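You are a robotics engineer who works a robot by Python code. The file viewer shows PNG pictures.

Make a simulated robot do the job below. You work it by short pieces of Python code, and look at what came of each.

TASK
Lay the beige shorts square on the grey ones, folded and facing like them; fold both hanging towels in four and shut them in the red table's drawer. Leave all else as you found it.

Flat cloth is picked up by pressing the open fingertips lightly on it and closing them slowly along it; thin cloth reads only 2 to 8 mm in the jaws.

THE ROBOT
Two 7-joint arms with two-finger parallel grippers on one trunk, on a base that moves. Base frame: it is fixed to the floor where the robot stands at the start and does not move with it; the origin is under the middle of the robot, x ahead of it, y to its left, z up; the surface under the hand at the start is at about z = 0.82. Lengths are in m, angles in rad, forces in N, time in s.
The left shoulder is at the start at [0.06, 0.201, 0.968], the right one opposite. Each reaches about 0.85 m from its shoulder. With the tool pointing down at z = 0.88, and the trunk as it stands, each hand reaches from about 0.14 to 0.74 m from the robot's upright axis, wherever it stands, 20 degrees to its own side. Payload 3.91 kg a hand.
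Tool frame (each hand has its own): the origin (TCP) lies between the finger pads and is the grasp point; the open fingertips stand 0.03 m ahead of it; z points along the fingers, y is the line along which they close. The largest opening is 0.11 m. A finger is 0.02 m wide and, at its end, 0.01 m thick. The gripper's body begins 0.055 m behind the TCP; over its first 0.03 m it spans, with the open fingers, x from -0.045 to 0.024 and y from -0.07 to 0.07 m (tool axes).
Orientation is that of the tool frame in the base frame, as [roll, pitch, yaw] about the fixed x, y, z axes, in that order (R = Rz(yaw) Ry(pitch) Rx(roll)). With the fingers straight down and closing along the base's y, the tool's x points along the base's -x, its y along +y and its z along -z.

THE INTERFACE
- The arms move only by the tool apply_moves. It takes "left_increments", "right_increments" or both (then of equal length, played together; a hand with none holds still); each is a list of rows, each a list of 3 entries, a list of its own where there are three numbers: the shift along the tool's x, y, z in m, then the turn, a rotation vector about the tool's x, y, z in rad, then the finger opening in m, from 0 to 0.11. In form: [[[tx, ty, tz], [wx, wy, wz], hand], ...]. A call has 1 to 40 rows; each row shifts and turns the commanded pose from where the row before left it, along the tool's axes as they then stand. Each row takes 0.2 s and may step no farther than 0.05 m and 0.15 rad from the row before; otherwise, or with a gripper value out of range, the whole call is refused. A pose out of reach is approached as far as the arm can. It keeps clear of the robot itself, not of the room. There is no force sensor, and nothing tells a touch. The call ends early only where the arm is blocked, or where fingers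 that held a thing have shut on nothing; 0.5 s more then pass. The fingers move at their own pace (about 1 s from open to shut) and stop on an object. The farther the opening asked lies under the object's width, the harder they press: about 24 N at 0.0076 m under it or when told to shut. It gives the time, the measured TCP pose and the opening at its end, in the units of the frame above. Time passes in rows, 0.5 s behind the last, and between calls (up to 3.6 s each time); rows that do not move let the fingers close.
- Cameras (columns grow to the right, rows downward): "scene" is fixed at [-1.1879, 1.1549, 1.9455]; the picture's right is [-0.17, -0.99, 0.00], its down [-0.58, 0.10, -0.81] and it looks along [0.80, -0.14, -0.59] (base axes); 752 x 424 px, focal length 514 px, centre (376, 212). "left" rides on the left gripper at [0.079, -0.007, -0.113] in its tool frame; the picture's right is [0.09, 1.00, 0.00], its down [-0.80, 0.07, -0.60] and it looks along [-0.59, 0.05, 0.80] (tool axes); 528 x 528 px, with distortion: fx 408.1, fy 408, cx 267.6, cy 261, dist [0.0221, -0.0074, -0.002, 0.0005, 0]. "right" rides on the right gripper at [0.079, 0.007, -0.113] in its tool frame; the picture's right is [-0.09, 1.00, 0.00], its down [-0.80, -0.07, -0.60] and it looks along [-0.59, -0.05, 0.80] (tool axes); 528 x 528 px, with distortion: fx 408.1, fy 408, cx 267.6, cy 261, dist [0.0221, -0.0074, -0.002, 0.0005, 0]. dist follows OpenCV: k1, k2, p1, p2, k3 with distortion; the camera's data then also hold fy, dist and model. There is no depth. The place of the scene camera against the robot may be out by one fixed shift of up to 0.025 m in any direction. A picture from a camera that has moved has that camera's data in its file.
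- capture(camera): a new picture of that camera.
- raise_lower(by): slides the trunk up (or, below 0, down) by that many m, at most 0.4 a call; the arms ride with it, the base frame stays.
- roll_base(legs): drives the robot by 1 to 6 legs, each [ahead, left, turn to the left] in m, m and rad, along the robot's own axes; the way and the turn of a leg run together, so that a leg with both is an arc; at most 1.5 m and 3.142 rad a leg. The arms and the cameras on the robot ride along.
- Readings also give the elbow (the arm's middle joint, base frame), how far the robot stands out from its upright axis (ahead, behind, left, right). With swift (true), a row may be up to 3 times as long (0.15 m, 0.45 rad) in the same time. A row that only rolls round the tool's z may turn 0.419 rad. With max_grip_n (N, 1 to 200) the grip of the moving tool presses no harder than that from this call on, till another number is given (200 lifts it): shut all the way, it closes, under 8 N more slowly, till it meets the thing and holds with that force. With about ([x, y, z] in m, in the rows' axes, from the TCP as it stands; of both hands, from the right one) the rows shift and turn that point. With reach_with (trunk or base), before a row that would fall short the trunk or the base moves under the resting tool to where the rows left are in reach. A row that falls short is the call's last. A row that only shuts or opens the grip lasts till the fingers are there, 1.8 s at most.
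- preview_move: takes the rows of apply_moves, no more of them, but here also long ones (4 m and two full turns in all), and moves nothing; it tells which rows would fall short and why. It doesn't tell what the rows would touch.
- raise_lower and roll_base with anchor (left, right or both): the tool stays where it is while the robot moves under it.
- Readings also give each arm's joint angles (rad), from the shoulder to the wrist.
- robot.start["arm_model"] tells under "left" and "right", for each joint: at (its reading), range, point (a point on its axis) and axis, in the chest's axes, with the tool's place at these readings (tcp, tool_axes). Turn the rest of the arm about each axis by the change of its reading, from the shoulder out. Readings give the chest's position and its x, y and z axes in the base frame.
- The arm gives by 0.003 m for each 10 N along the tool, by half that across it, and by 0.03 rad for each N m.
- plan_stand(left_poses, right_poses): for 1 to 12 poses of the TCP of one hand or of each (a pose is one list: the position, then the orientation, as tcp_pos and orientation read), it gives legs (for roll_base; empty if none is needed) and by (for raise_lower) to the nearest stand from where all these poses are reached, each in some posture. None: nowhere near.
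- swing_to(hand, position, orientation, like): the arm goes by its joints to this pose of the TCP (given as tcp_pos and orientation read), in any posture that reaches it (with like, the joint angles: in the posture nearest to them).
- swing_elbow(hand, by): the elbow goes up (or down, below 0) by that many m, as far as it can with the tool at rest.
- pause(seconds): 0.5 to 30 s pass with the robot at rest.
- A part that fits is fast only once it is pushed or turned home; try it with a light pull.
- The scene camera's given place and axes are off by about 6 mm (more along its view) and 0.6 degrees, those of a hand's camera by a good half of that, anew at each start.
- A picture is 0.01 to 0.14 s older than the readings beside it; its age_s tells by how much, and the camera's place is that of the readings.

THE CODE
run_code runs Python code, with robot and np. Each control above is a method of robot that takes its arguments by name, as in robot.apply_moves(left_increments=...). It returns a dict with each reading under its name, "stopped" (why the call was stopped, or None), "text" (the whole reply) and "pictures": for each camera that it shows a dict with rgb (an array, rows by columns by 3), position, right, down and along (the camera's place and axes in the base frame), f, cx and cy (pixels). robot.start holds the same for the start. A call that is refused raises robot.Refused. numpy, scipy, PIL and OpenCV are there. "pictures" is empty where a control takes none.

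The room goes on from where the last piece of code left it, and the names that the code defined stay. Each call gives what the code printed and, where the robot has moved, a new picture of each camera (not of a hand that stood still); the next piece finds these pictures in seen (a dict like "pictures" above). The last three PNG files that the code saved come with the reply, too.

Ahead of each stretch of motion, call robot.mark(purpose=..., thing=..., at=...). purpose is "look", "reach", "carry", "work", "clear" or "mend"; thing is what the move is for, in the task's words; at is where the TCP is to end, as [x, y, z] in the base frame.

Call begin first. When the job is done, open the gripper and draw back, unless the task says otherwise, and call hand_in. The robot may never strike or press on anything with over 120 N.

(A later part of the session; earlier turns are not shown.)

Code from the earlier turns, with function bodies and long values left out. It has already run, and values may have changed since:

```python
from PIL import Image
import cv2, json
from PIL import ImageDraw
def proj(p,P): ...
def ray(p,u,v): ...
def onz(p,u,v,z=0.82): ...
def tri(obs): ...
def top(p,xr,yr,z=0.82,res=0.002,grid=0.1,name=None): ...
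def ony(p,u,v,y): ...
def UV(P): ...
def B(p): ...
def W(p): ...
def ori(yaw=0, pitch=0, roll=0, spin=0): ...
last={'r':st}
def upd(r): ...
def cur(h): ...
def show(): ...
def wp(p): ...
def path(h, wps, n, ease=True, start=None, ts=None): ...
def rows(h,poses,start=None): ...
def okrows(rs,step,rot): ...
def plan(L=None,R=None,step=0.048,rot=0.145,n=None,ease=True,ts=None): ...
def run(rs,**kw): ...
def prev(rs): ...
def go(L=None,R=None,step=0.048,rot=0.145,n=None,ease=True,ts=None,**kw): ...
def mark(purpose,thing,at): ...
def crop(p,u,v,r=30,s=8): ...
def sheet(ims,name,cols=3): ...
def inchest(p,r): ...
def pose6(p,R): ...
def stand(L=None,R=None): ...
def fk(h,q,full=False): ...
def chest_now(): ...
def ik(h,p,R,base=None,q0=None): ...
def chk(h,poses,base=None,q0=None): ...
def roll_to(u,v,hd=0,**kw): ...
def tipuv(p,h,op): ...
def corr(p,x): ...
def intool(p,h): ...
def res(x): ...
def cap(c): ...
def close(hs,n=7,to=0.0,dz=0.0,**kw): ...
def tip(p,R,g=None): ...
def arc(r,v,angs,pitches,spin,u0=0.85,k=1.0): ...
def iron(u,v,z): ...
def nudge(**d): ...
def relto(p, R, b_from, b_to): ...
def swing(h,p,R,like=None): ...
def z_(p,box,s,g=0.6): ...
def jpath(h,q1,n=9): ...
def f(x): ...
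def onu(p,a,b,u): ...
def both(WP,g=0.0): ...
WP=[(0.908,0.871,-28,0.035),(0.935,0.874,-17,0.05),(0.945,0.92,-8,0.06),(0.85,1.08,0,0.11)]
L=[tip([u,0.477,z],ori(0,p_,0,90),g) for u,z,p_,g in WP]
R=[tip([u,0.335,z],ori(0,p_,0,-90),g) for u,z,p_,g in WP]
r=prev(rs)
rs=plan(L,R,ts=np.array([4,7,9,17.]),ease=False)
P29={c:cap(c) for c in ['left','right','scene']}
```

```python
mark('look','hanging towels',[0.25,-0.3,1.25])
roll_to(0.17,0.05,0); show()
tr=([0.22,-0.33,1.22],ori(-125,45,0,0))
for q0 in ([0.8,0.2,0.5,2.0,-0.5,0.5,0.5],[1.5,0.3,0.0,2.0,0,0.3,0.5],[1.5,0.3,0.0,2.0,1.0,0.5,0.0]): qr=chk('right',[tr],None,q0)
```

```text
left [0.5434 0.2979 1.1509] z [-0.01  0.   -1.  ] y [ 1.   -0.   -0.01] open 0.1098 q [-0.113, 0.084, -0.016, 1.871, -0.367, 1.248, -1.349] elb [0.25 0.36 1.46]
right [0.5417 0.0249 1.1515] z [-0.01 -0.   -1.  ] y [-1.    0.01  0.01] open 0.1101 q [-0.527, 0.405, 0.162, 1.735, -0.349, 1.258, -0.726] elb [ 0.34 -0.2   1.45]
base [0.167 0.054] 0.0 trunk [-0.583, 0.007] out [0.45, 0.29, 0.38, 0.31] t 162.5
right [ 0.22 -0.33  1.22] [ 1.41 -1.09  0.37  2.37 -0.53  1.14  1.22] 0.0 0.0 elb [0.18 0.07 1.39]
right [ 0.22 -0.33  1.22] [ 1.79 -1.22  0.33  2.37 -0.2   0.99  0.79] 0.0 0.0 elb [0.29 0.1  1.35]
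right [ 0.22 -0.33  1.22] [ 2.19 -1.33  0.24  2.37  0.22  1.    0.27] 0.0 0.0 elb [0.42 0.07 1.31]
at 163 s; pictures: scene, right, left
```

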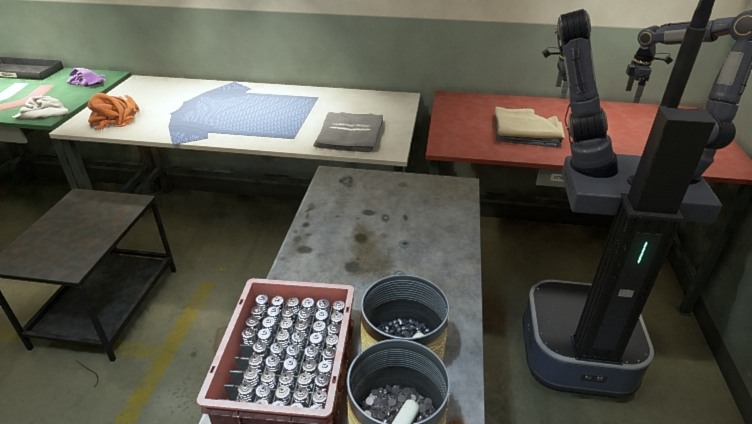

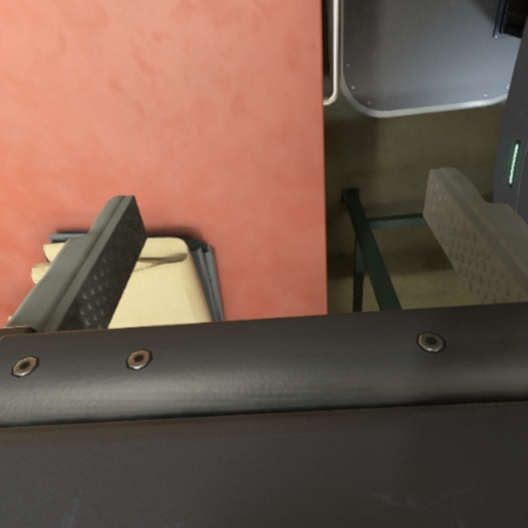

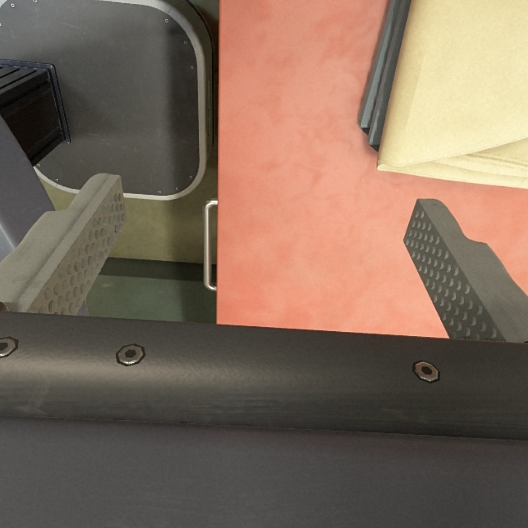

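```python
L=[([0.62,0.26,1.30],ori(10,45,0,0))];R=[([0.62,-0.15,1.30],ori(-10,45,0,0))]
rs=plan(L,R); r=prev(rs); print(len(rs['left']))
if 'every row' in r['text']:
    mark('look','hanging towels',[0.0,-0.4,1.3]); run(rs); show()
    roll_to(0.08,0.05,-110); show()
    Q1={c:cap(c) for c in ['left','right','scene']}
    sheet([Image.fromarray(Q1[h]['rgb'][:340]).rotate(180).resize((792,510),Image.BICUBIC) for h in ('left','right')],'a.png')
```

```text
every row is in reach
17
left [0.6209 0.2606 1.2988] z [ 0.7   0.12 -0.71] y [-0.17  0.99 -0.  ] open 0.1098 q [-0.106, -0.096, 0.307, 1.841, -0.824, 0.922, 0.803] elb [0.19 0.37 1.45]
right [ 0.6211 -0.1493  1.2981] z [ 0.7  -0.12 -0.71] y [0.17 0.98 0.  ] open 0.1101 q [-0.433, -0.073, 0.045, 1.84, -0.885, 0.969, 0.881] elb [ 0.2  -0.28  1.45]
base [0.167 0.054] 0.0 trunk [-0.583, 0.007] out [0.49, 0.29, 0.39, 0.4] t 167.1
left [ 0.1232 -0.4532  1.2989] z [-0.13 -0.7  -0.71] y [ 0.98 -0.18 -0.  ] open 0.1098 q [-0.106, -0.096, 0.307, 1.84, -0.824, 0.922, 0.803] elb [ 0.37 -0.09  1.45]
right [-0.2622 -0.3119  1.2988] z [-0.35 -0.61 -0.71] y [ 0.87 -0.5   0.  ] open 0.1101 q [-0.433, -0.073, 0.044, 1.838, -0.883, 0.969, 0.878] elb [-0.24  0.12  1.45]
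base [0.079 0.044] -110.1 trunk [-0.583, 0.007] out [0.49, 0.29, 0.39, 0.4] t 172.2
at 172 s; pictures: scene, right, left, a.png
```

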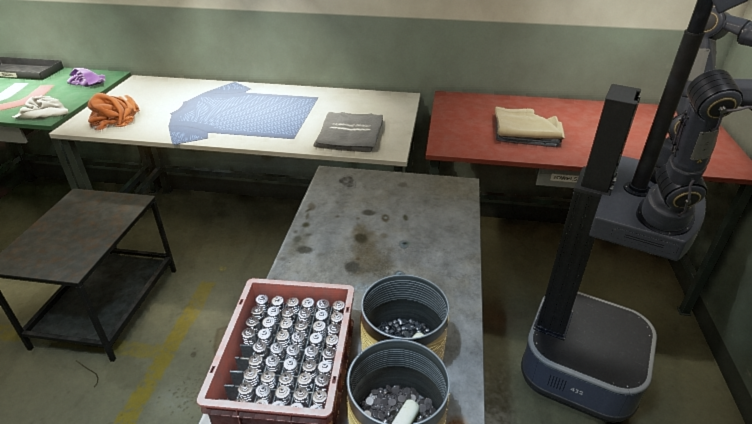

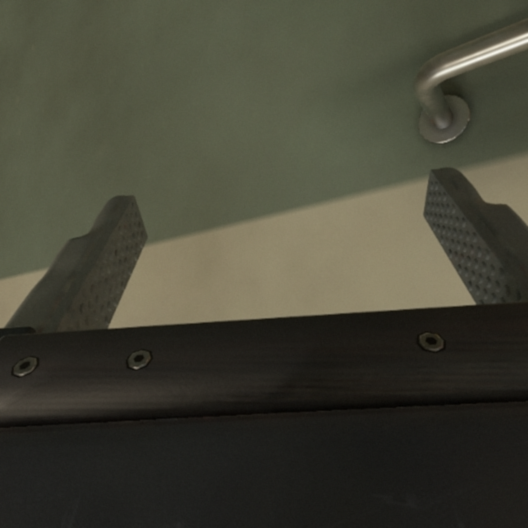

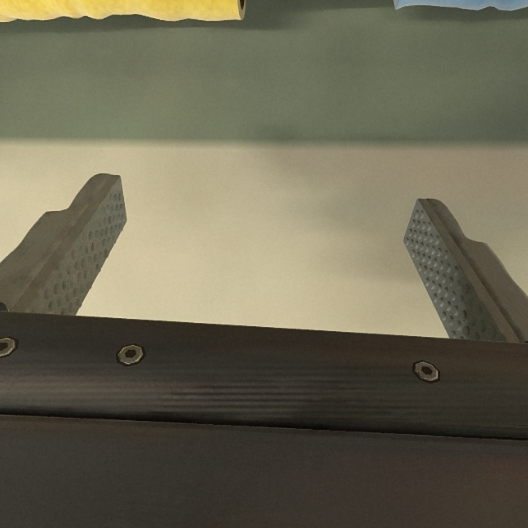

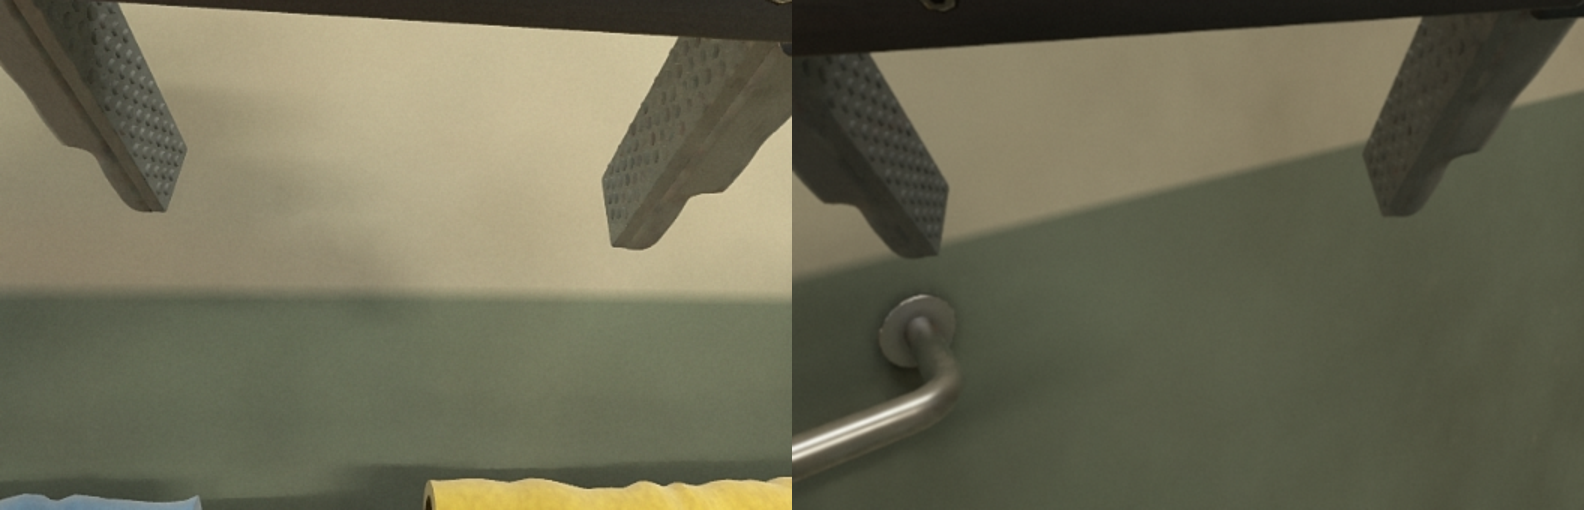

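```python
mark('look','hanging towels',[0.1,-0.2,1.28])
roll_to(0.10,0.19,-90); show()
Q2={c:cap(c) for c in ['left','right']}
L=[([0.30,-0.20,1.28],ori(-90,24,0,0))];R=[([-0.08,-0.20,1.28],ori(-90,24,0,0))]
go(L,R); show()
Q3={c:cap(c) for c in ['left','right','scene']}
sheet([Image.fromarray(Q[h]['rgb'][:340]).rotate(180).resize((792,510),Image.BICUBIC) for Q in (Q2,Q3) for h in ('left','right')],'a.png',2)
```

```text
left [ 0.3124 -0.2589  1.2991] z [ 0.12 -0.7  -0.71] y [ 0.99  0.17 -0.  ] open 0.1098 q [-0.106, -0.096, 0.307, 1.84, -0.824, 0.922, 0.803] elb [0.42 0.17 1.45]
right [-0.098  -0.258   1.2989] z [-0.12 -0.7  -0.71] y [ 0.98 -0.18  0.  ] open 0.1101 q [-0.433, -0.073, 0.044, 1.838, -0.883, 0.97, 0.878] elb [-0.22  0.16  1.45]
base [0.103 0.194] -90.1 trunk [-0.583, 0.007] out [0.49, 0.29, 0.39, 0.4] t 174.1
left [ 0.3  -0.2   1.28] z [-0.   -0.41 -0.91] y [ 1. -0. -0.] open 0.1098 q [-0.138, -0.11, 0.264, 1.77, -0.464, 1.227, 0.431] elb [0.42 0.17 1.45]
right [-0.0803 -0.2003  1.28  ] z [ 0.   -0.41 -0.91] y [ 1. -0.  0.] open 0.1101 q [-0.452, -0.082, 0.026, 1.766, -0.511, 1.25, 0.518] elb [-0.23  0.16  1.45]
base [0.103 0.194] -90.1 trunk [-0.583, 0.007] out [0.42, 0.29, 0.39, 0.4] t 175.7
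at 176 s; pictures: scene, right, left, a.png
```

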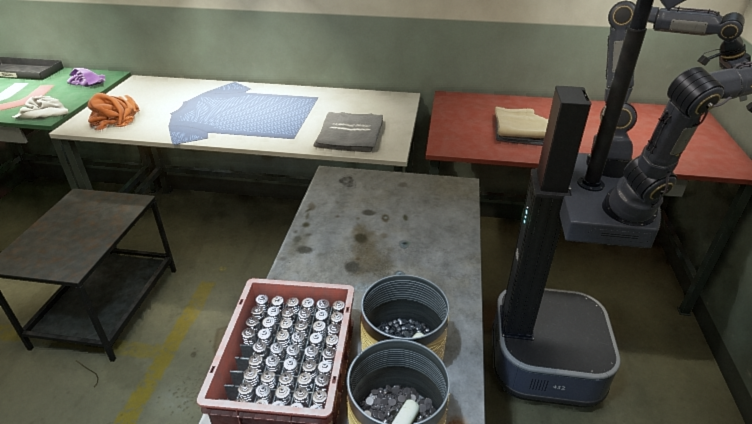

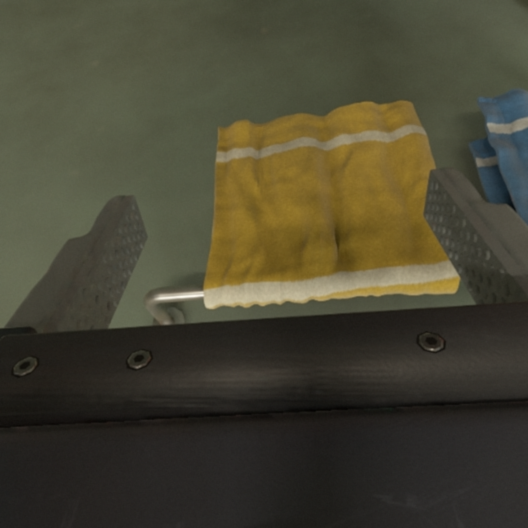

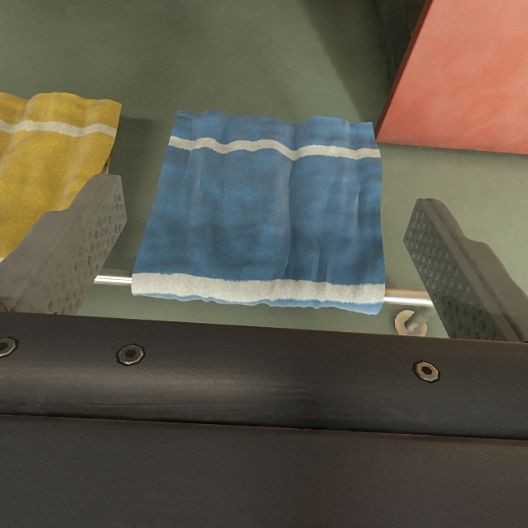

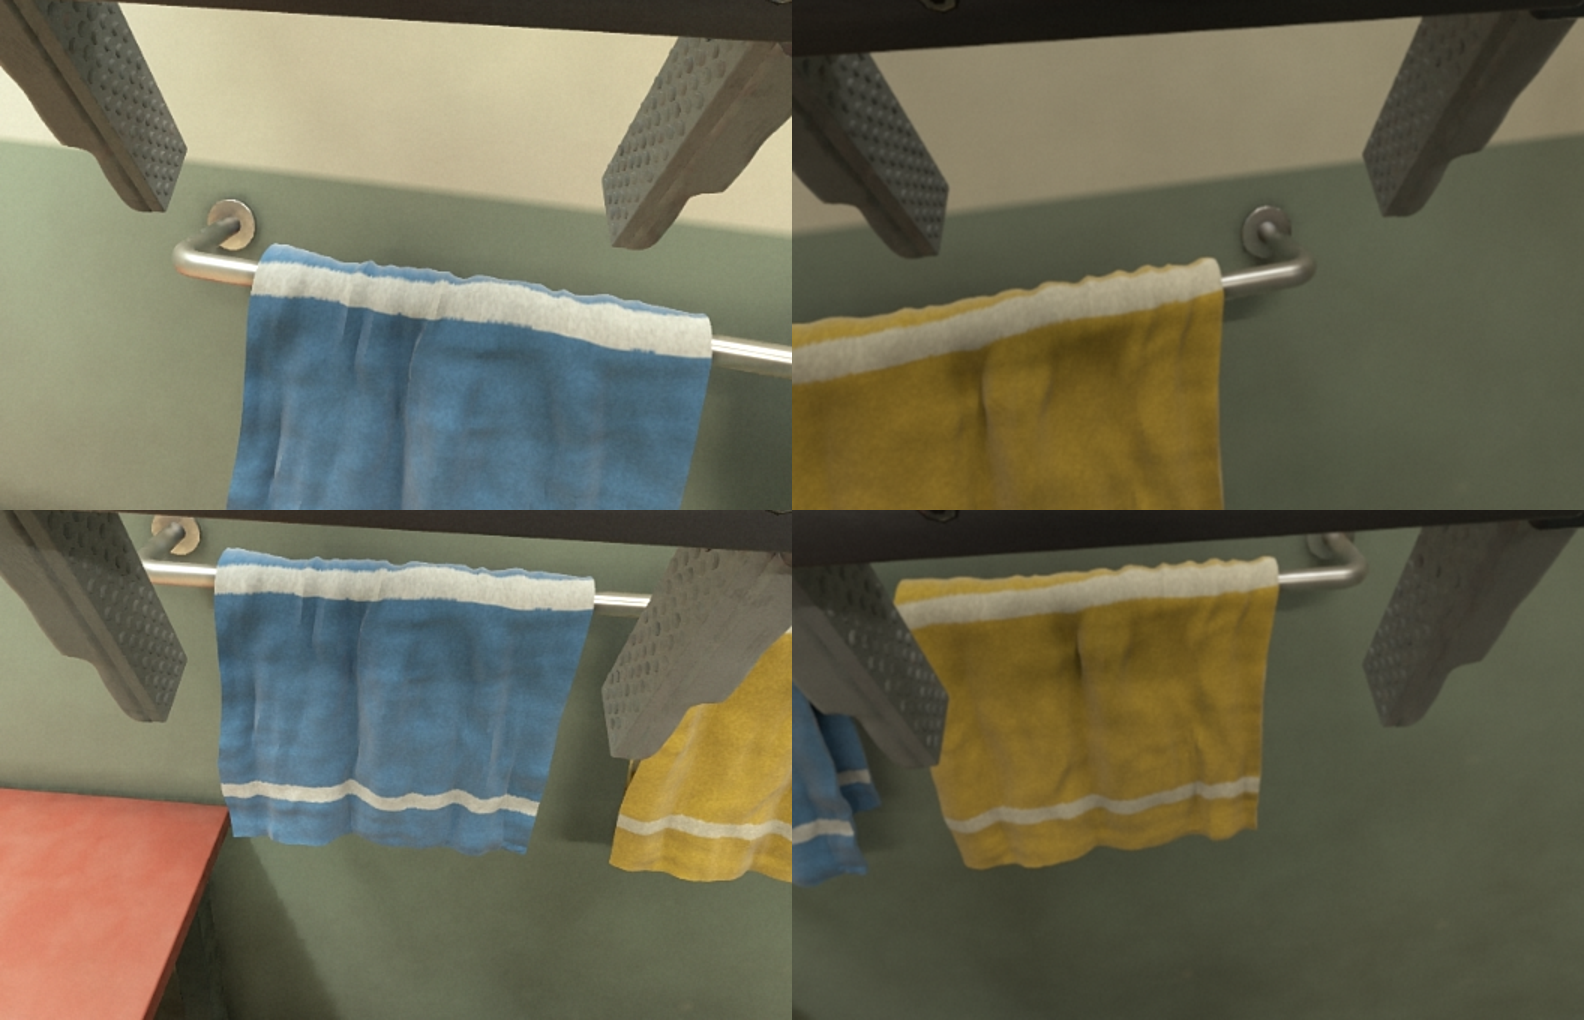

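```python
def fl(x,y): return (527.5-x/1.5,339.5-y/1.5)
print('blue front bottom R',tri([(Q3['left'],178,110),(Q3['right'],478,97)]))
print('yellow front bottom L',tri([(Q3['left'],122,103),(Q3['right'],411,102)]))
print('flange L',tri([(Q3['left'],410.5,323),(Q2['left'],*fl(232,224))]))
print('flange R',tri([(Q1['right'],444,119),(Q2['right'],*fl(1267-792,232))]))
print('rail at blue R',tri([(Q3['left'],132,278),(Q2['left'],*fl(711,348))]))
print('rail at blue L',tri([(Q3['left'],384.5,296),(Q2['left'],*fl(254,272))]))
print('rail at yellow R',tri([(Q3['right'],203.5,295),(Q2['right'],*fl(1223-792,283))]))
def vert(p,ur,zr,v,res=0.001,grid=0.05,name=None):
    us=np.arange(ur[1],ur[0],-res);zs=np.arange(zr[1],zr[0],-res)
    Z,U=np.meshgrid(zs,us,indexing='ij')
    uv=np.nan_to_num(proj(p,np.stack([U,np.full_like(U,v),Z],-1)),nan=-10).astype(np.float32)
    im=Image.fromarray(cv2.remap(p['rgb'],uv[...,0],uv[...,1],cv2.INTER_CUBIC)); d=ImageDraw.Draw(im,'RGBA')
    for z in np.arange(np.ceil(zr[0]/grid)*grid,zr[1],grid):
        r=(zr[1]-z)/res; d.line([(0,r),(im.width,r)],fill=(0,255,255,70)); d.text((2,r),'%.2f'%z,fill=(255,255,0,255))
    for u in np.arange(np.ceil(ur[0]/grid)*grid,ur[1],grid):
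        c=(ur[1]-u)/res; d.line([(c,0),(c,im.height)],fill=(0,255,255,70)); d.text((c+2,2),'%.2f'%u,fill=(255,255,0,255))
    if name: im.save(name)
    return im
vert(Q3['left'],(-0.4,0.65),(0.7,1.25),-0.56,0.0008,name='a.png');vert(Q3['right'],(-0.4,0.65),(0.7,1.25),-0.56,0.0008,name='b.png')
sheet([crop(Q3['right'],490,130,38,8),crop(Q3['left'],110,140,50,6)],'c.png')
```

```text
blue front bottom R (array([ 0.18164846, -0.47741566,  0.90439383]), [0.00030505678612359434, 0.00030505678612349643])
yellow front bottom L (array([ 0.10076505, -0.48873388,  0.88816619]), [0.0005363905270131593, 0.000536390527013111])
flange L (array([ 0.50847976, -0.57584667,  1.15138284]), [0.0021938180679244705, 0.0021938180679246743])
flange R (array([-0.24794962, -0.58117335,  1.15085708]), [7.827410127172345e-05, 7.827410127154051e-05])
rail at blue R (array([ 0.17844431, -0.45741947,  1.17042173]), [2.8084166763980515e-05, 2.808416676355968e-05])
rail at blue L (array([ 0.44146999, -0.4764276 ,  1.16102335]), [0.0003899458234489914, 0.0003899458234494269])
rail at yellow R (array([-0.17570517, -0.47351043,  1.16422267]), [0.0011691528315299887, 0.001169152831529923])
at 176 s; pictures: a.png, b.png, c.png
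```

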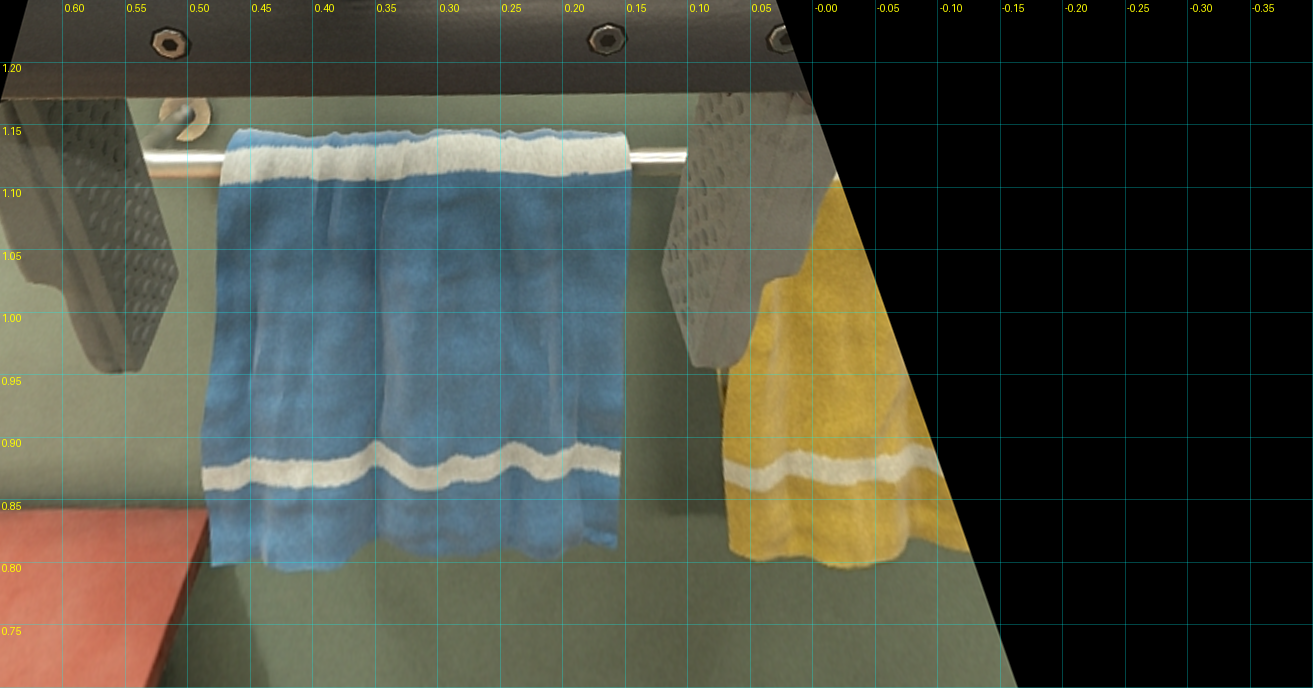

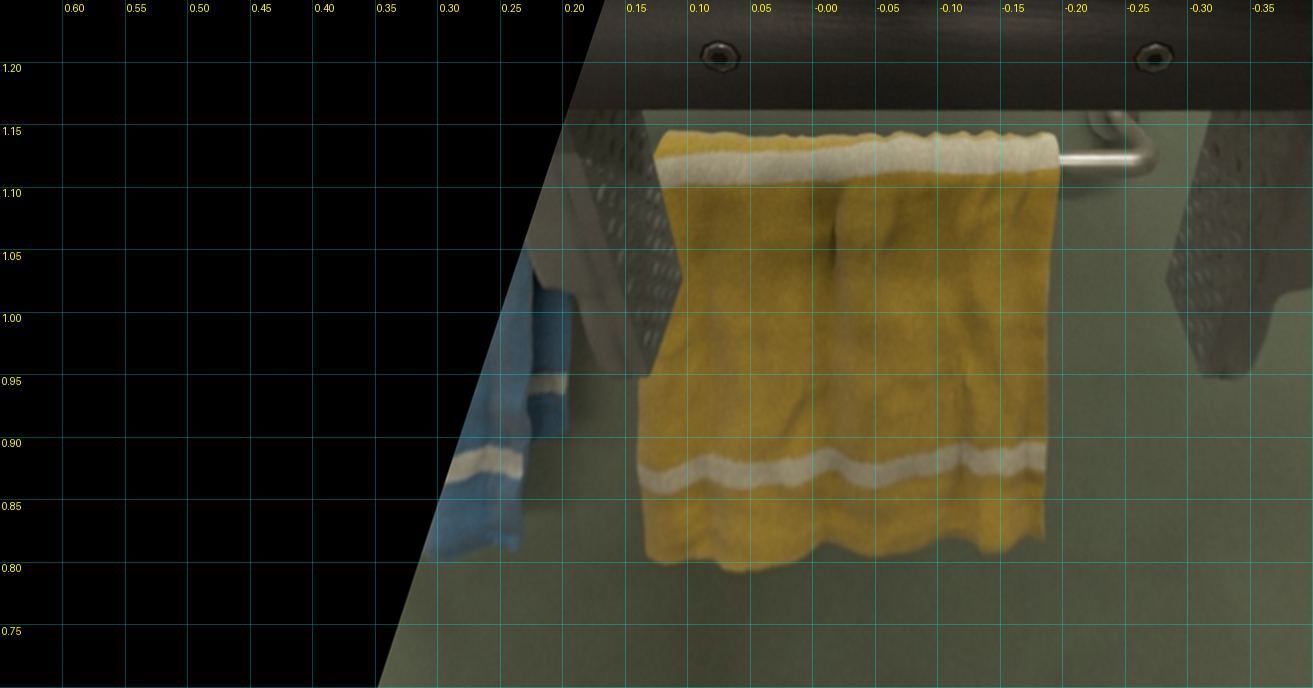

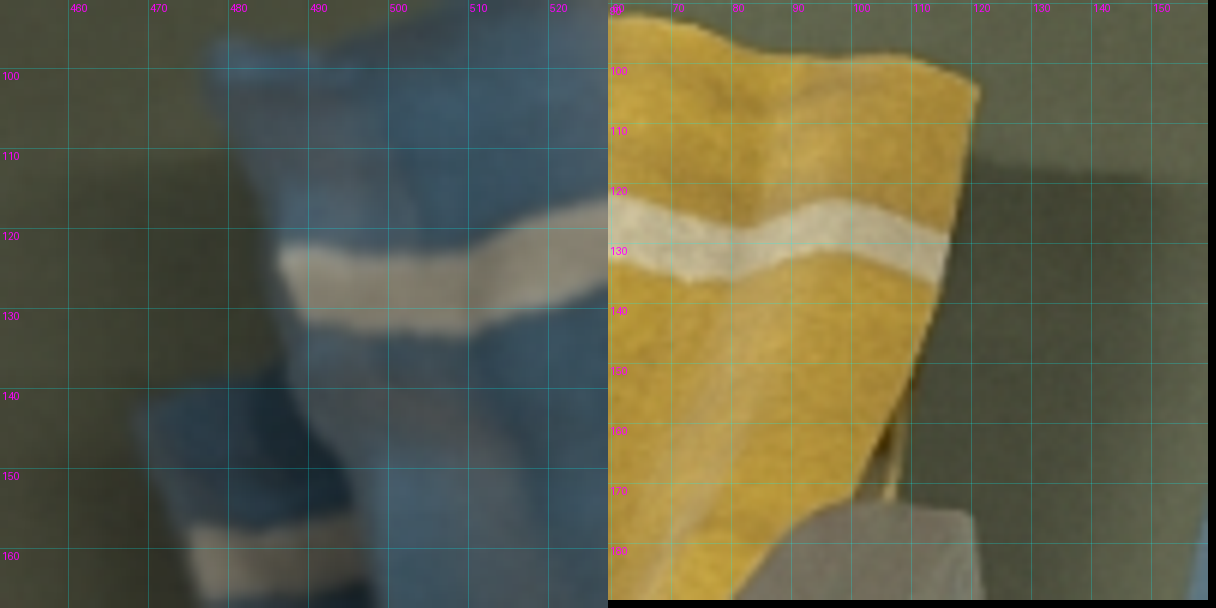

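```python
sheet([crop(Q3['left'],118,280,25,8),crop(Q3['left'],405,305,25,8),crop(Q3['right'],185,297,25,8),crop(Q2['left'],30,105,25,8),crop(Q2['left'],375,160,25,8),crop(Q2['right'],220,155,25,8)],'a.png')
def onv(p,a,b,v):
    d=ray(p,a,b); return p['position']+d*(v-p['position'][1])/d[1]
print('back corner',[onv(Q3['right'],468,143,v).round(3) for v in (-0.49,-0.50,-0.51)])
print('front L corner',[onv(Q3['left'],372,123,v).round(3) for v in (-0.47,-0.48,-0.49)])
b=(0.28,0.06,-90,1.138)
seq=[(-0.46,1.23,25),(-0.49,1.13,25),(-0.47,1.3,35),(-0.45,1.43,45),(-0.38,1.43,40)]
chk('left',[tip([0.42,v,z],ori(-90,p_,0,90))[:2] for v,z,p_ in seq],b)
chk('right',[tip([0.195,v,z],ori(-90,p_,0,-90))[:2] for v,z,p_ in seq],b)
```

```text
back corner [array([ 0.156, -0.49 ,  0.971]), array([ 0.161, -0.5  ,  0.961]), array([ 0.167, -0.51 ,  0.952])]
front L corner [array([ 0.446, -0.47 ,  0.904]), array([ 0.45 , -0.48 ,  0.893]), array([ 0.454, -0.49 ,  0.881])]
left [ 0.42  -0.447  1.257] [-0.09  0.3   0.43  1.49 -0.67  1.2  -0.97] 0.0 0.0 elb [ 0.58 -0.1   1.45]
left [ 0.42  -0.477  1.157] [-0.05  0.43  0.36  1.63 -0.78  0.94 -0.87] 0.0 0.0 elb [ 0.58 -0.14  1.43]
left [ 0.42  -0.453  1.325] [-0.14  0.23  0.44  1.42 -0.73  1.19 -0.96] 0.0 0.0 elb [ 0.59 -0.07  1.45]
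left [ 0.42  -0.429  1.451] [-0.25  0.18  0.5   1.16 -0.81  1.37 -1.01] 0.0 0.0 elb [ 0.58 -0.06  1.46]
left [ 0.42  -0.361  1.453] [-0.28  0.06  0.52  1.24 -0.73  1.51 -0.98] 0.0 0.0 elb [ 0.59 -0.02  1.46]
right [ 0.195 -0.447  1.257] [-0.36  0.36  0.23  1.45 -0.64  1.2  -0.88] 0.0 0.0 elb [ 0.01 -0.11  1.45]
right [ 0.195 -0.477  1.157] [-0.3   0.49  0.18  1.58 -0.72  0.93 -0.8 ] 0.0 0.0 elb [ 0.02 -0.15  1.44]
right [ 0.195 -0.453  1.325] [-0.42  0.3   0.24  1.38 -0.73  1.21 -0.87] 0.0 0.0 elb [ 0.01 -0.09  1.46]
right [ 0.195 -0.429  1.451] [-0.55  0.26  0.28  1.11 -0.83  1.4  -0.93] 0.0 0.0 elb [ 0.01 -0.07  1.46]
right [ 0.195 -0.361  1.453] [-0.6   0.16  0.32  1.2  -0.78  1.55 -0.87] 0.0 0.0 elb [-0.01 -0.04  1.46]
at 176 s; pictures: a.png
```

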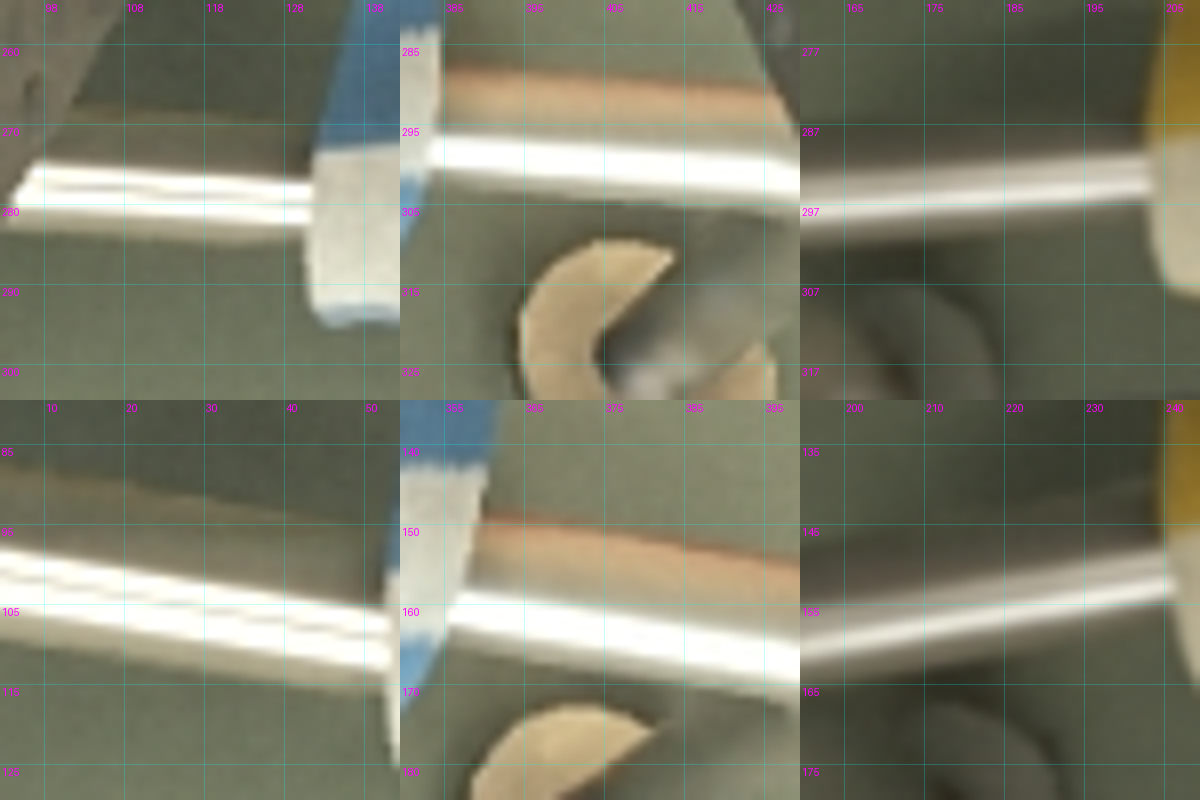

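```python
for p,a,b1,b2 in [(Q3['left'],118,269.5,284.5),(Q3['left'],405,289.5,305),(Q2['left'],30,92,113),(Q2['left'],375,151,168),(Q3['right'],185,286,300.5),(Q2['right'],220,142.5,161)]:
    X=onz(p,a,(b1+b2)/2,1.151); print(X.round(4), round(np.linalg.norm(X-p['position'])*np.linalg.norm(ray(p,a,b1)-ray(p,a,b2)),4))
mark('reach','blue towel',[0.195,-0.48,1.15])
roll_to(0.28,0.06,-90); show()
L=[tip([0.42,-0.455,1.225],ori(-90,25,0,90),0.06)];R=[tip([0.195,-0.455,1.225],ori(-90,25,0,-90),0.06)]
rs=plan(L,R); r=prev(rs); print(len(rs['left']))
if 'every row' in r['text']:
    run(rs); show()
    Q4={c:cap(c) for c in ['left','right']}
```

```text
[ 0.1505 -0.4982  1.151 ] 0.0166
[ 0.4724 -0.4958  1.151 ] 0.0175
[ 0.1469 -0.4978  1.151 ] 0.017
[ 0.4685 -0.4959  1.151 ] 0.0168
[-0.2023 -0.4961  1.151 ] 0.0164
[-0.2032 -0.494   1.151 ] 0.0178
left [ 0.4809 -0.3304  1.2798] z [-0.   -0.41 -0.91] y [ 1. -0. -0.] open 0.1098 q [-0.138, -0.11, 0.264, 1.77, -0.464, 1.227, 0.431] elb [0.6  0.04 1.45]
right [ 0.1007 -0.3313  1.2798] z [-0.   -0.41 -0.91] y [ 1. -0. -0.] open 0.1101 q [-0.452, -0.079, 0.026, 1.763, -0.511, 1.251, 0.518] elb [-0.05  0.03  1.45]
base [0.281 0.065] -90.2 trunk [-0.583, 0.007] out [0.42, 0.29, 0.39, 0.4] t 177.8
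every row is in reach
14
left [ 0.4194 -0.4422  1.2524] z [ 0.   -0.42 -0.91] y [ 0.   -0.91  0.42] open 0.0589 q [-0.159, 0.279, 0.344, 1.517, -0.641, 1.171, -0.97] elb [ 0.58 -0.09  1.45]
right [ 0.1948 -0.4417  1.2522] z [ 0.   -0.42 -0.91] y [-0.    0.91 -0.42] open 0.0589 q [-0.421, 0.34, 0.145, 1.48, -0.611, 1.168, -0.897] elb [ 0.01 -0.1   1.45]
base [0.281 0.065] -90.3 trunk [-0.583, 0.007] out [0.56, 0.29, 0.38, 0.34] t 182.2
at 182 s; pictures: scene, right, left
```

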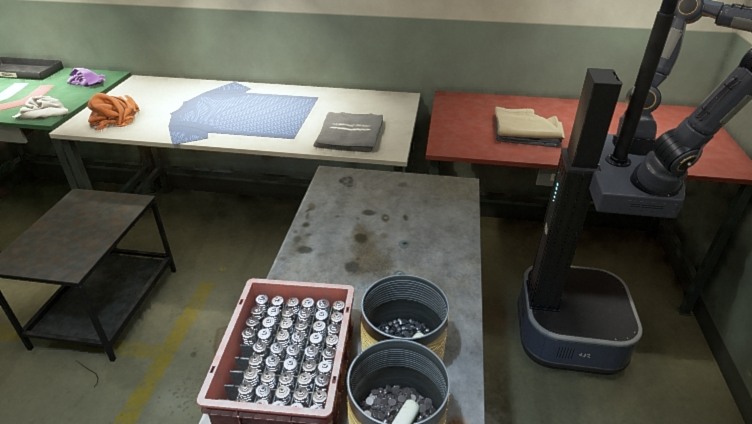

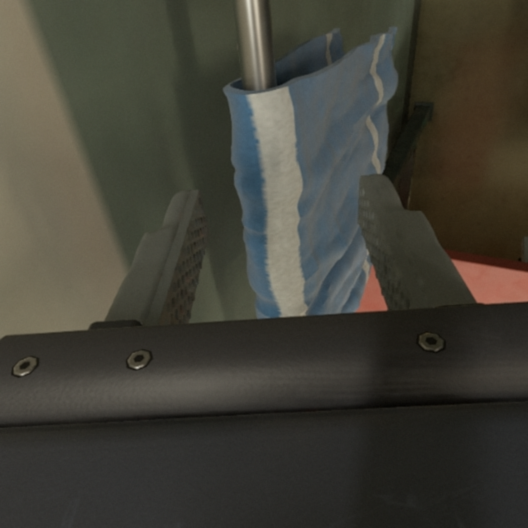

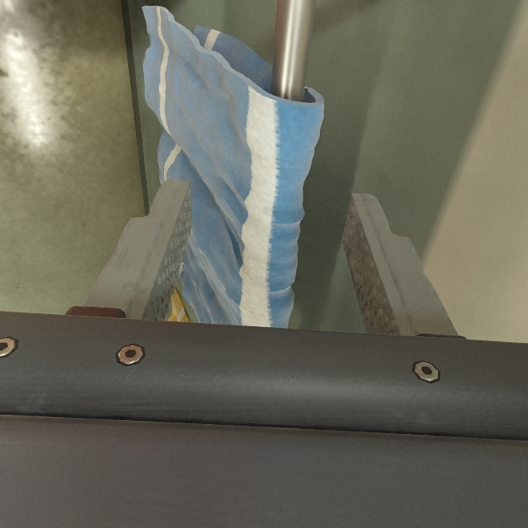

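```python
print('R stripe low',tri([(Q4['right'],289,87),(Q3['left'],133.5,273.5)]))
print('R stripe up',tri([(Q4['right'],246,94),(Q3['left'],133.5,292.5)]))
print('R front corner',tri([(Q4['right'],394,27),(Q3['left'],178,110),(Q3['right'],478,97)]))
print('R back corner',tri([(Q4['right'],339,27),(Q3['right'],468,143)]))
print('L stripe low',tri([(Q4['left'],249,86),(Q3['left'],384,283)]))
print('L stripe up',tri([(Q4['left'],279,99),(Q3['left'],382,301)]))
print('L front corner',tri([(Q4['left'],142,7),(Q3['left'],372,123)]))
print('L back corner',[onu(Q4['left'],195,26,u).round(3) for u in (0.43,0.44,0.45,0.46)],[onv(Q4['left'],195,26,v).round(3) for v in (-0.5,-0.51,-0.52)])
print('rail',tri([(Q4['left'],292,50),(Q3['left'],405,297)]),onz(Q4['left'],292,50,1.151),onz(Q4['right'],255,40,1.151))
for a,b_ in [(323,100),(312,90),(300,101)]: print('L loop',onu(Q4['left'],a,b_,0.447).round(4))
for a,b_ in [(224,90),(232,82),(240,91)]: print('R loop',onu(Q4['right'],a,b_,0.167).round(4))
sheet([z_(Q4['left'],(130,0,350,170),4,0.8),z_(Q4['right'],(200,0,420,170),4,0.6)],'a.png')
```

```text
R stripe low (array([ 0.17079804, -0.48016857,  1.15343877]), [0.0010867539612494305, 0.001086753961249506])
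R stripe up (array([ 0.17042514, -0.49681236,  1.16814755]), [0.000979958889647409, 0.000979958889647408])
R front corner (array([ 0.18179204, -0.47764193,  0.9042184 ]), [0.00023449845692128578, 0.0003172453905072018, 0.00035911071926834047])
R back corner (array([ 0.17386446, -0.51960029,  0.94253688]), [0.0009447972105400393, 0.0009447972105397789])
L stripe low (array([ 0.44254163, -0.47869247,  1.1443531 ]), [0.0009186008168130087, 0.0009186008168130934])
L stripe up (array([ 0.44119131, -0.48721028,  1.16254939]), [0.0011827602931007396, 0.0011827602931008517])
L front corner (array([ 0.44715748, -0.47227533,  0.90137653]), [0.00019232146652366195, 0.00019232146652372592])
L back corner [array([ 0.43 , -0.53 ,  0.874]), array([ 0.44 , -0.509,  0.946]), array([ 0.45 , -0.488,  1.017]), array([ 0.46 , -0.467,  1.089])] [array([ 0.444, -0.5  ,  0.976]), array([ 0.439, -0.51 ,  0.942]), array([ 0.435, -0.52 ,  0.907])]
rail (array([ 0.46529615, -0.49156375,  1.15637974]), [0.005473532785586829, 0.0054735327855867325]) [ 0.45980703 -0.49852544  1.151     ] [ 0.14916629 -0.49720269  1.151     ]
L loop [ 0.447  -0.4964  1.1894]
L loop [ 0.447  -0.4995  1.1736]
L loop [ 0.447  -0.4847  1.1893]
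R loop [ 0.167  -0.5062  1.1716]
R loop [ 0.167  -0.5097  1.1572]
R loop [ 0.167  -0.4968  1.1725]
at 182 s; pictures: a.png
```

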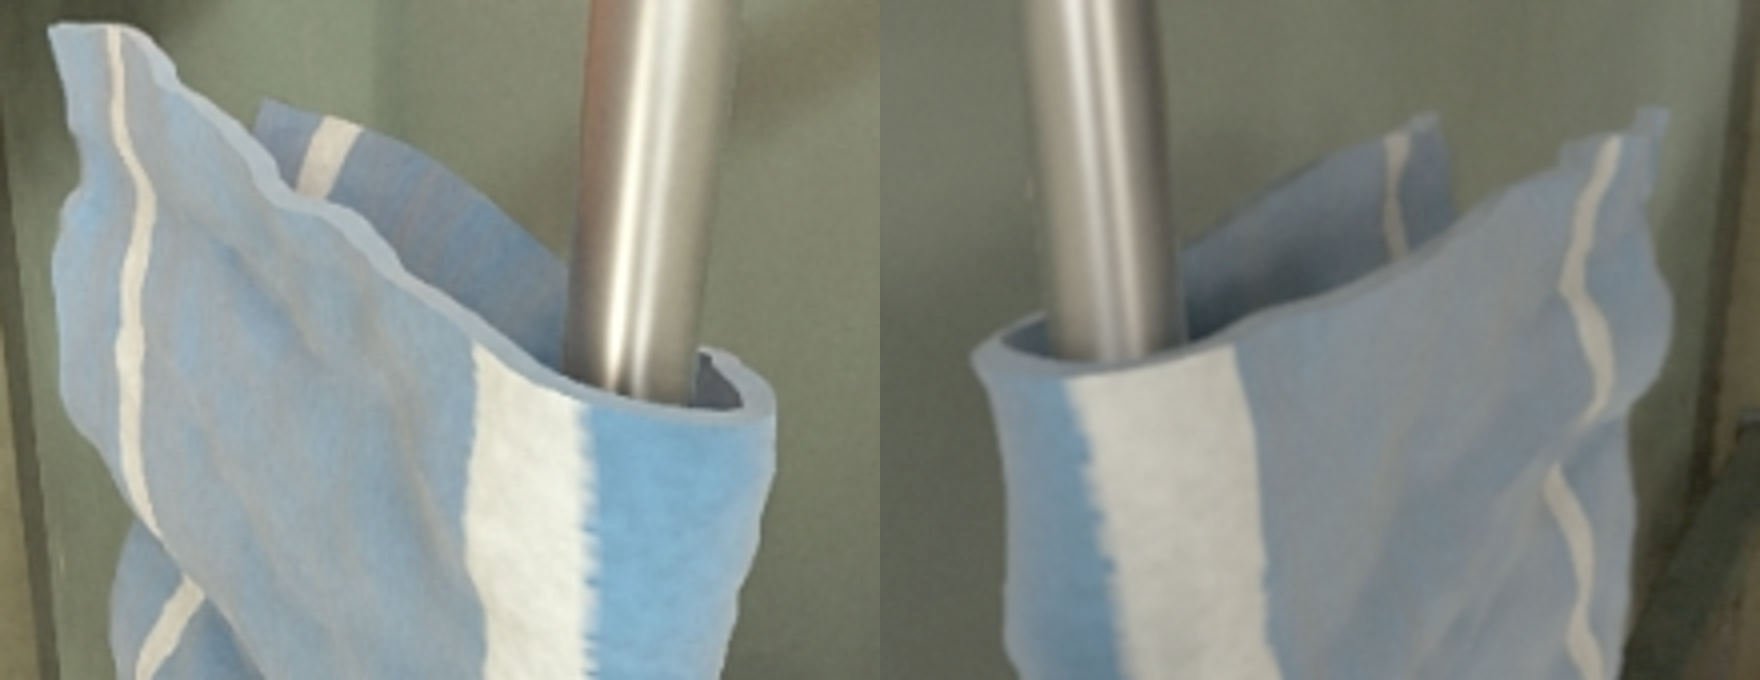

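```python
def sim(h,wps,base=None,every=3,step=0.02):
    q=np.array(last['r'][h+'_joint angles']);
    n=len(plan(wps if h=='left' else None,wps if h=='right' else None,step=step,rot=0.06)[h])
    ps=path(h,wps,n)
    for i,(p,R,g) in enumerate(ps):
        q,e1,e2,el=ik(h,p,R,base,q)
        if i%every==every-1 or i==n-1: print(h,p.round(3),q.round(2),e1,e2,el)
    return q
RV,RZ=-0.497,1.151
def railpose(u,p_,d,spin,g,dy=0):
    R=ori(-90,p_,0,spin); z=R.apply([0,0,1]); n_=np.array([0,-np.cos(np.radians(p_)),np.sin(np.radians(p_))])
    return tip(np.array([u,RV,RZ])+d*z+dy*n_,R,g)
for p_ in (42,52):
    sim('left',[railpose(0.42,p_,-0.04,90,0.06),railpose(0.42,p_,0.008,90,0.06)],every=4)
    sim('right',[railpose(0.193,p_,-0.04,-90,0.06),railpose(0.193,p_,0.008,-90,0.06)],every=4)
```

```text
left [ 0.42  -0.445  1.228] [-0.15  0.23  0.31  1.71 -0.79  0.91 -0.83] 0.0 0.0 [ 0.59 -0.07  1.45]
left [ 0.42  -0.463  1.185] [-0.17  0.27  0.24  1.86 -1.06  0.66 -0.57] 0.0 0.0 [ 0.58 -0.08  1.45]
left [ 0.42  -0.482  1.167] [-0.16  0.34  0.21  1.83 -1.11  0.63 -0.54] 0.0 0.0 [ 0.58 -0.11  1.45]
right [ 0.193 -0.444  1.228] [-0.44  0.3   0.11  1.67 -0.77  0.92 -0.74] 0.0 0.0 [ 0.01 -0.08  1.46]
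right [ 0.193 -0.463  1.185] [-0.46  0.35  0.03  1.81 -1.03  0.68 -0.49] 0.0 0.0 [ 0.02 -0.1   1.46]
right [ 0.193 -0.482  1.167] [-0.44  0.41  0.01  1.78 -1.07  0.63 -0.47] 0.0 0.0 [ 0.03 -0.11  1.45]
left [ 0.42  -0.442  1.238] [-0.16  0.21  0.32  1.7  -0.77  0.94 -0.84] 0.0 0.0 [ 0.59 -0.07  1.45]
left [ 0.42  -0.442  1.206] [-0.19  0.17  0.25  1.95 -1.18  0.64 -0.43] 0.0 0.0 [ 0.59 -0.05  1.46]
left [ 0.42  -0.47   1.171] [-0.18  0.28  0.19  1.99 -1.56  0.54 -0.09] 0.0 0.0 [ 0.58 -0.09  1.45]
left [ 0.42  -0.48   1.165] [-0.18  0.31  0.18  1.96 -1.59  0.53 -0.07] 0.0 0.0 [ 0.58 -0.1   1.45]
right [ 0.194 -0.442  1.238] [-0.44  0.29  0.12  1.65 -0.76  0.95 -0.76] 0.0 0.0 [ 0.01 -0.08  1.46]
right [ 0.193 -0.442  1.206] [-0.51  0.26  0.03  1.91 -1.18  0.67 -0.33] 0.0 0.0 [ 0.01 -0.07  1.46]
right [ 0.193 -0.47   1.171] [-0.5   0.36 -0.04  1.94 -1.51  0.56 -0.02] 0.0 0.0 [ 0.03 -0.1   1.46]
right [ 0.193 -0.48   1.165] [-0.49  0.39 -0.05  1.91 -1.53  0.54 -0.01] 0.0 0.0 [ 0.03 -0.11  1.45]
at 182 s; pictures: none, as the robot has not moved
```

```python
L=[railpose(0.419,54,-0.04,90,0.06),railpose(0.419,54,0.009,90,0.06)]
R=[railpose(0.194,47,-0.04,-90,0.06),railpose(0.194,47,0.009,-90,0.06)]
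rs=plan(L,R,step=0.025,rot=0.1); r=prev(rs); print(len(rs['left']))
if 'every row' in r['text']:
    mark('reach','blue towel',R[-1][0]); run(rs); show()
    Q5={c:cap(c) for c in ['left','right']}
```

```text
every row is in reach
9
left [ 0.4192 -0.4801  1.1629] z [-0.   -0.81 -0.59] y [ 0.   -0.59  0.81] open 0.0589 q [-0.199, 0.314, 0.159, 1.99, -1.707, 0.522, 0.051] elb [ 0.58 -0.1   1.45]
right [ 0.1938 -0.4804  1.166 ] z [-0.   -0.73 -0.68] y [ 0.    0.68 -0.73] open 0.0589 q [-0.482, 0.389, -0.031, 1.854, -1.274, 0.581, -0.255] elb [ 0.03 -0.11  1.45]
base [0.281 0.065] -90.3 trunk [-0.583, 0.007] out [0.6, 0.29, 0.36, 0.32] t 184.6
at 185 s; pictures: scene, right, left
```

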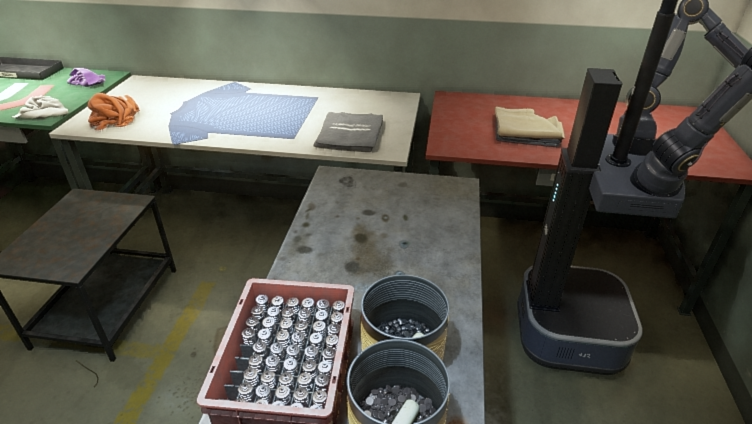

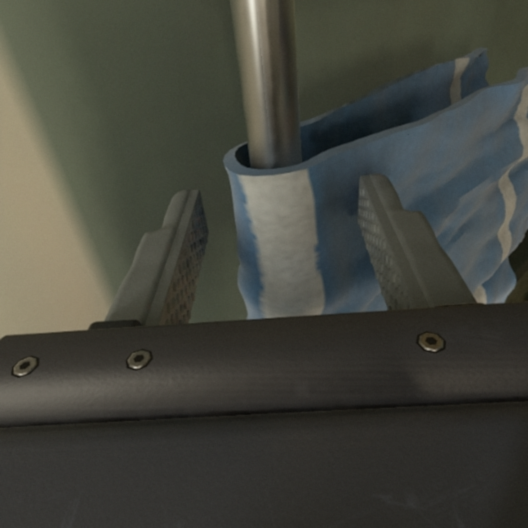

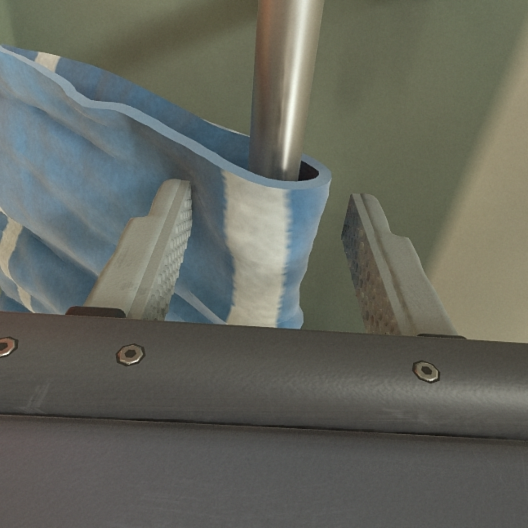

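```python
mark('reach','blue towel',cur('right')[0])
rs={h:[[[0,0,0],[0,0,0],0.0]] for h in ('left','right')}
run(rs,max_grip_n=8); show()
Q6={c:cap(c) for c in ['left','right']}
rs={h:[[[0,0,-0.004],[0,0,0],0.0]]*8 for h in ('left','right')}
mark('carry','blue towel',cur('right')[0]+[0,0.024,0.022]); run(rs); show()
Q7={c:cap(c) for c in ['left','right']}
sheet([crop(Q[h],270,190,110,3) for Q in (Q6,Q7) for h in ('left','right')],'a.png',2)
```

```text
left [ 0.4192 -0.4804  1.1629] z [-0.   -0.81 -0.59] y [ 0.   -0.59  0.81] open 0.0243 q [-0.201, 0.314, 0.159, 1.988, -1.7, 0.52, 0.042] elb [ 0.57 -0.1   1.45]
right [ 0.1939 -0.4816  1.1656] z [-0.   -0.73 -0.68] y [-0.    0.68 -0.73] open 0.0246 q [-0.48, 0.391, -0.03, 1.85, -1.269, 0.581, -0.264] elb [ 0.03 -0.11  1.45]
base [0.281 0.065] -90.3 trunk [-0.583, 0.007] out [0.58, 0.29, 0.36, 0.32] t 188.8
left [ 0.4194 -0.4549  1.1827] z [-0.   -0.81 -0.59] y [ 0.   -0.59  0.81] open 0.0086 q [-0.222, 0.22, 0.18, 2.037, -1.59, 0.546, -0.044] elb [ 0.58 -0.07  1.46]
right [ 0.194  -0.4575  1.1873] z [-0.   -0.73 -0.68] y [-0.    0.68 -0.73] open 0.0144 q [-0.504, 0.309, 0.0, 1.89, -1.215, 0.641, -0.304] elb [ 0.02 -0.08  1.46]
base [0.281 0.065] -90.3 trunk [-0.583, 0.007] out [0.56, 0.29, 0.37, 0.34] t 191.0
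at 191 s; pictures: scene, right, left, a.png
```

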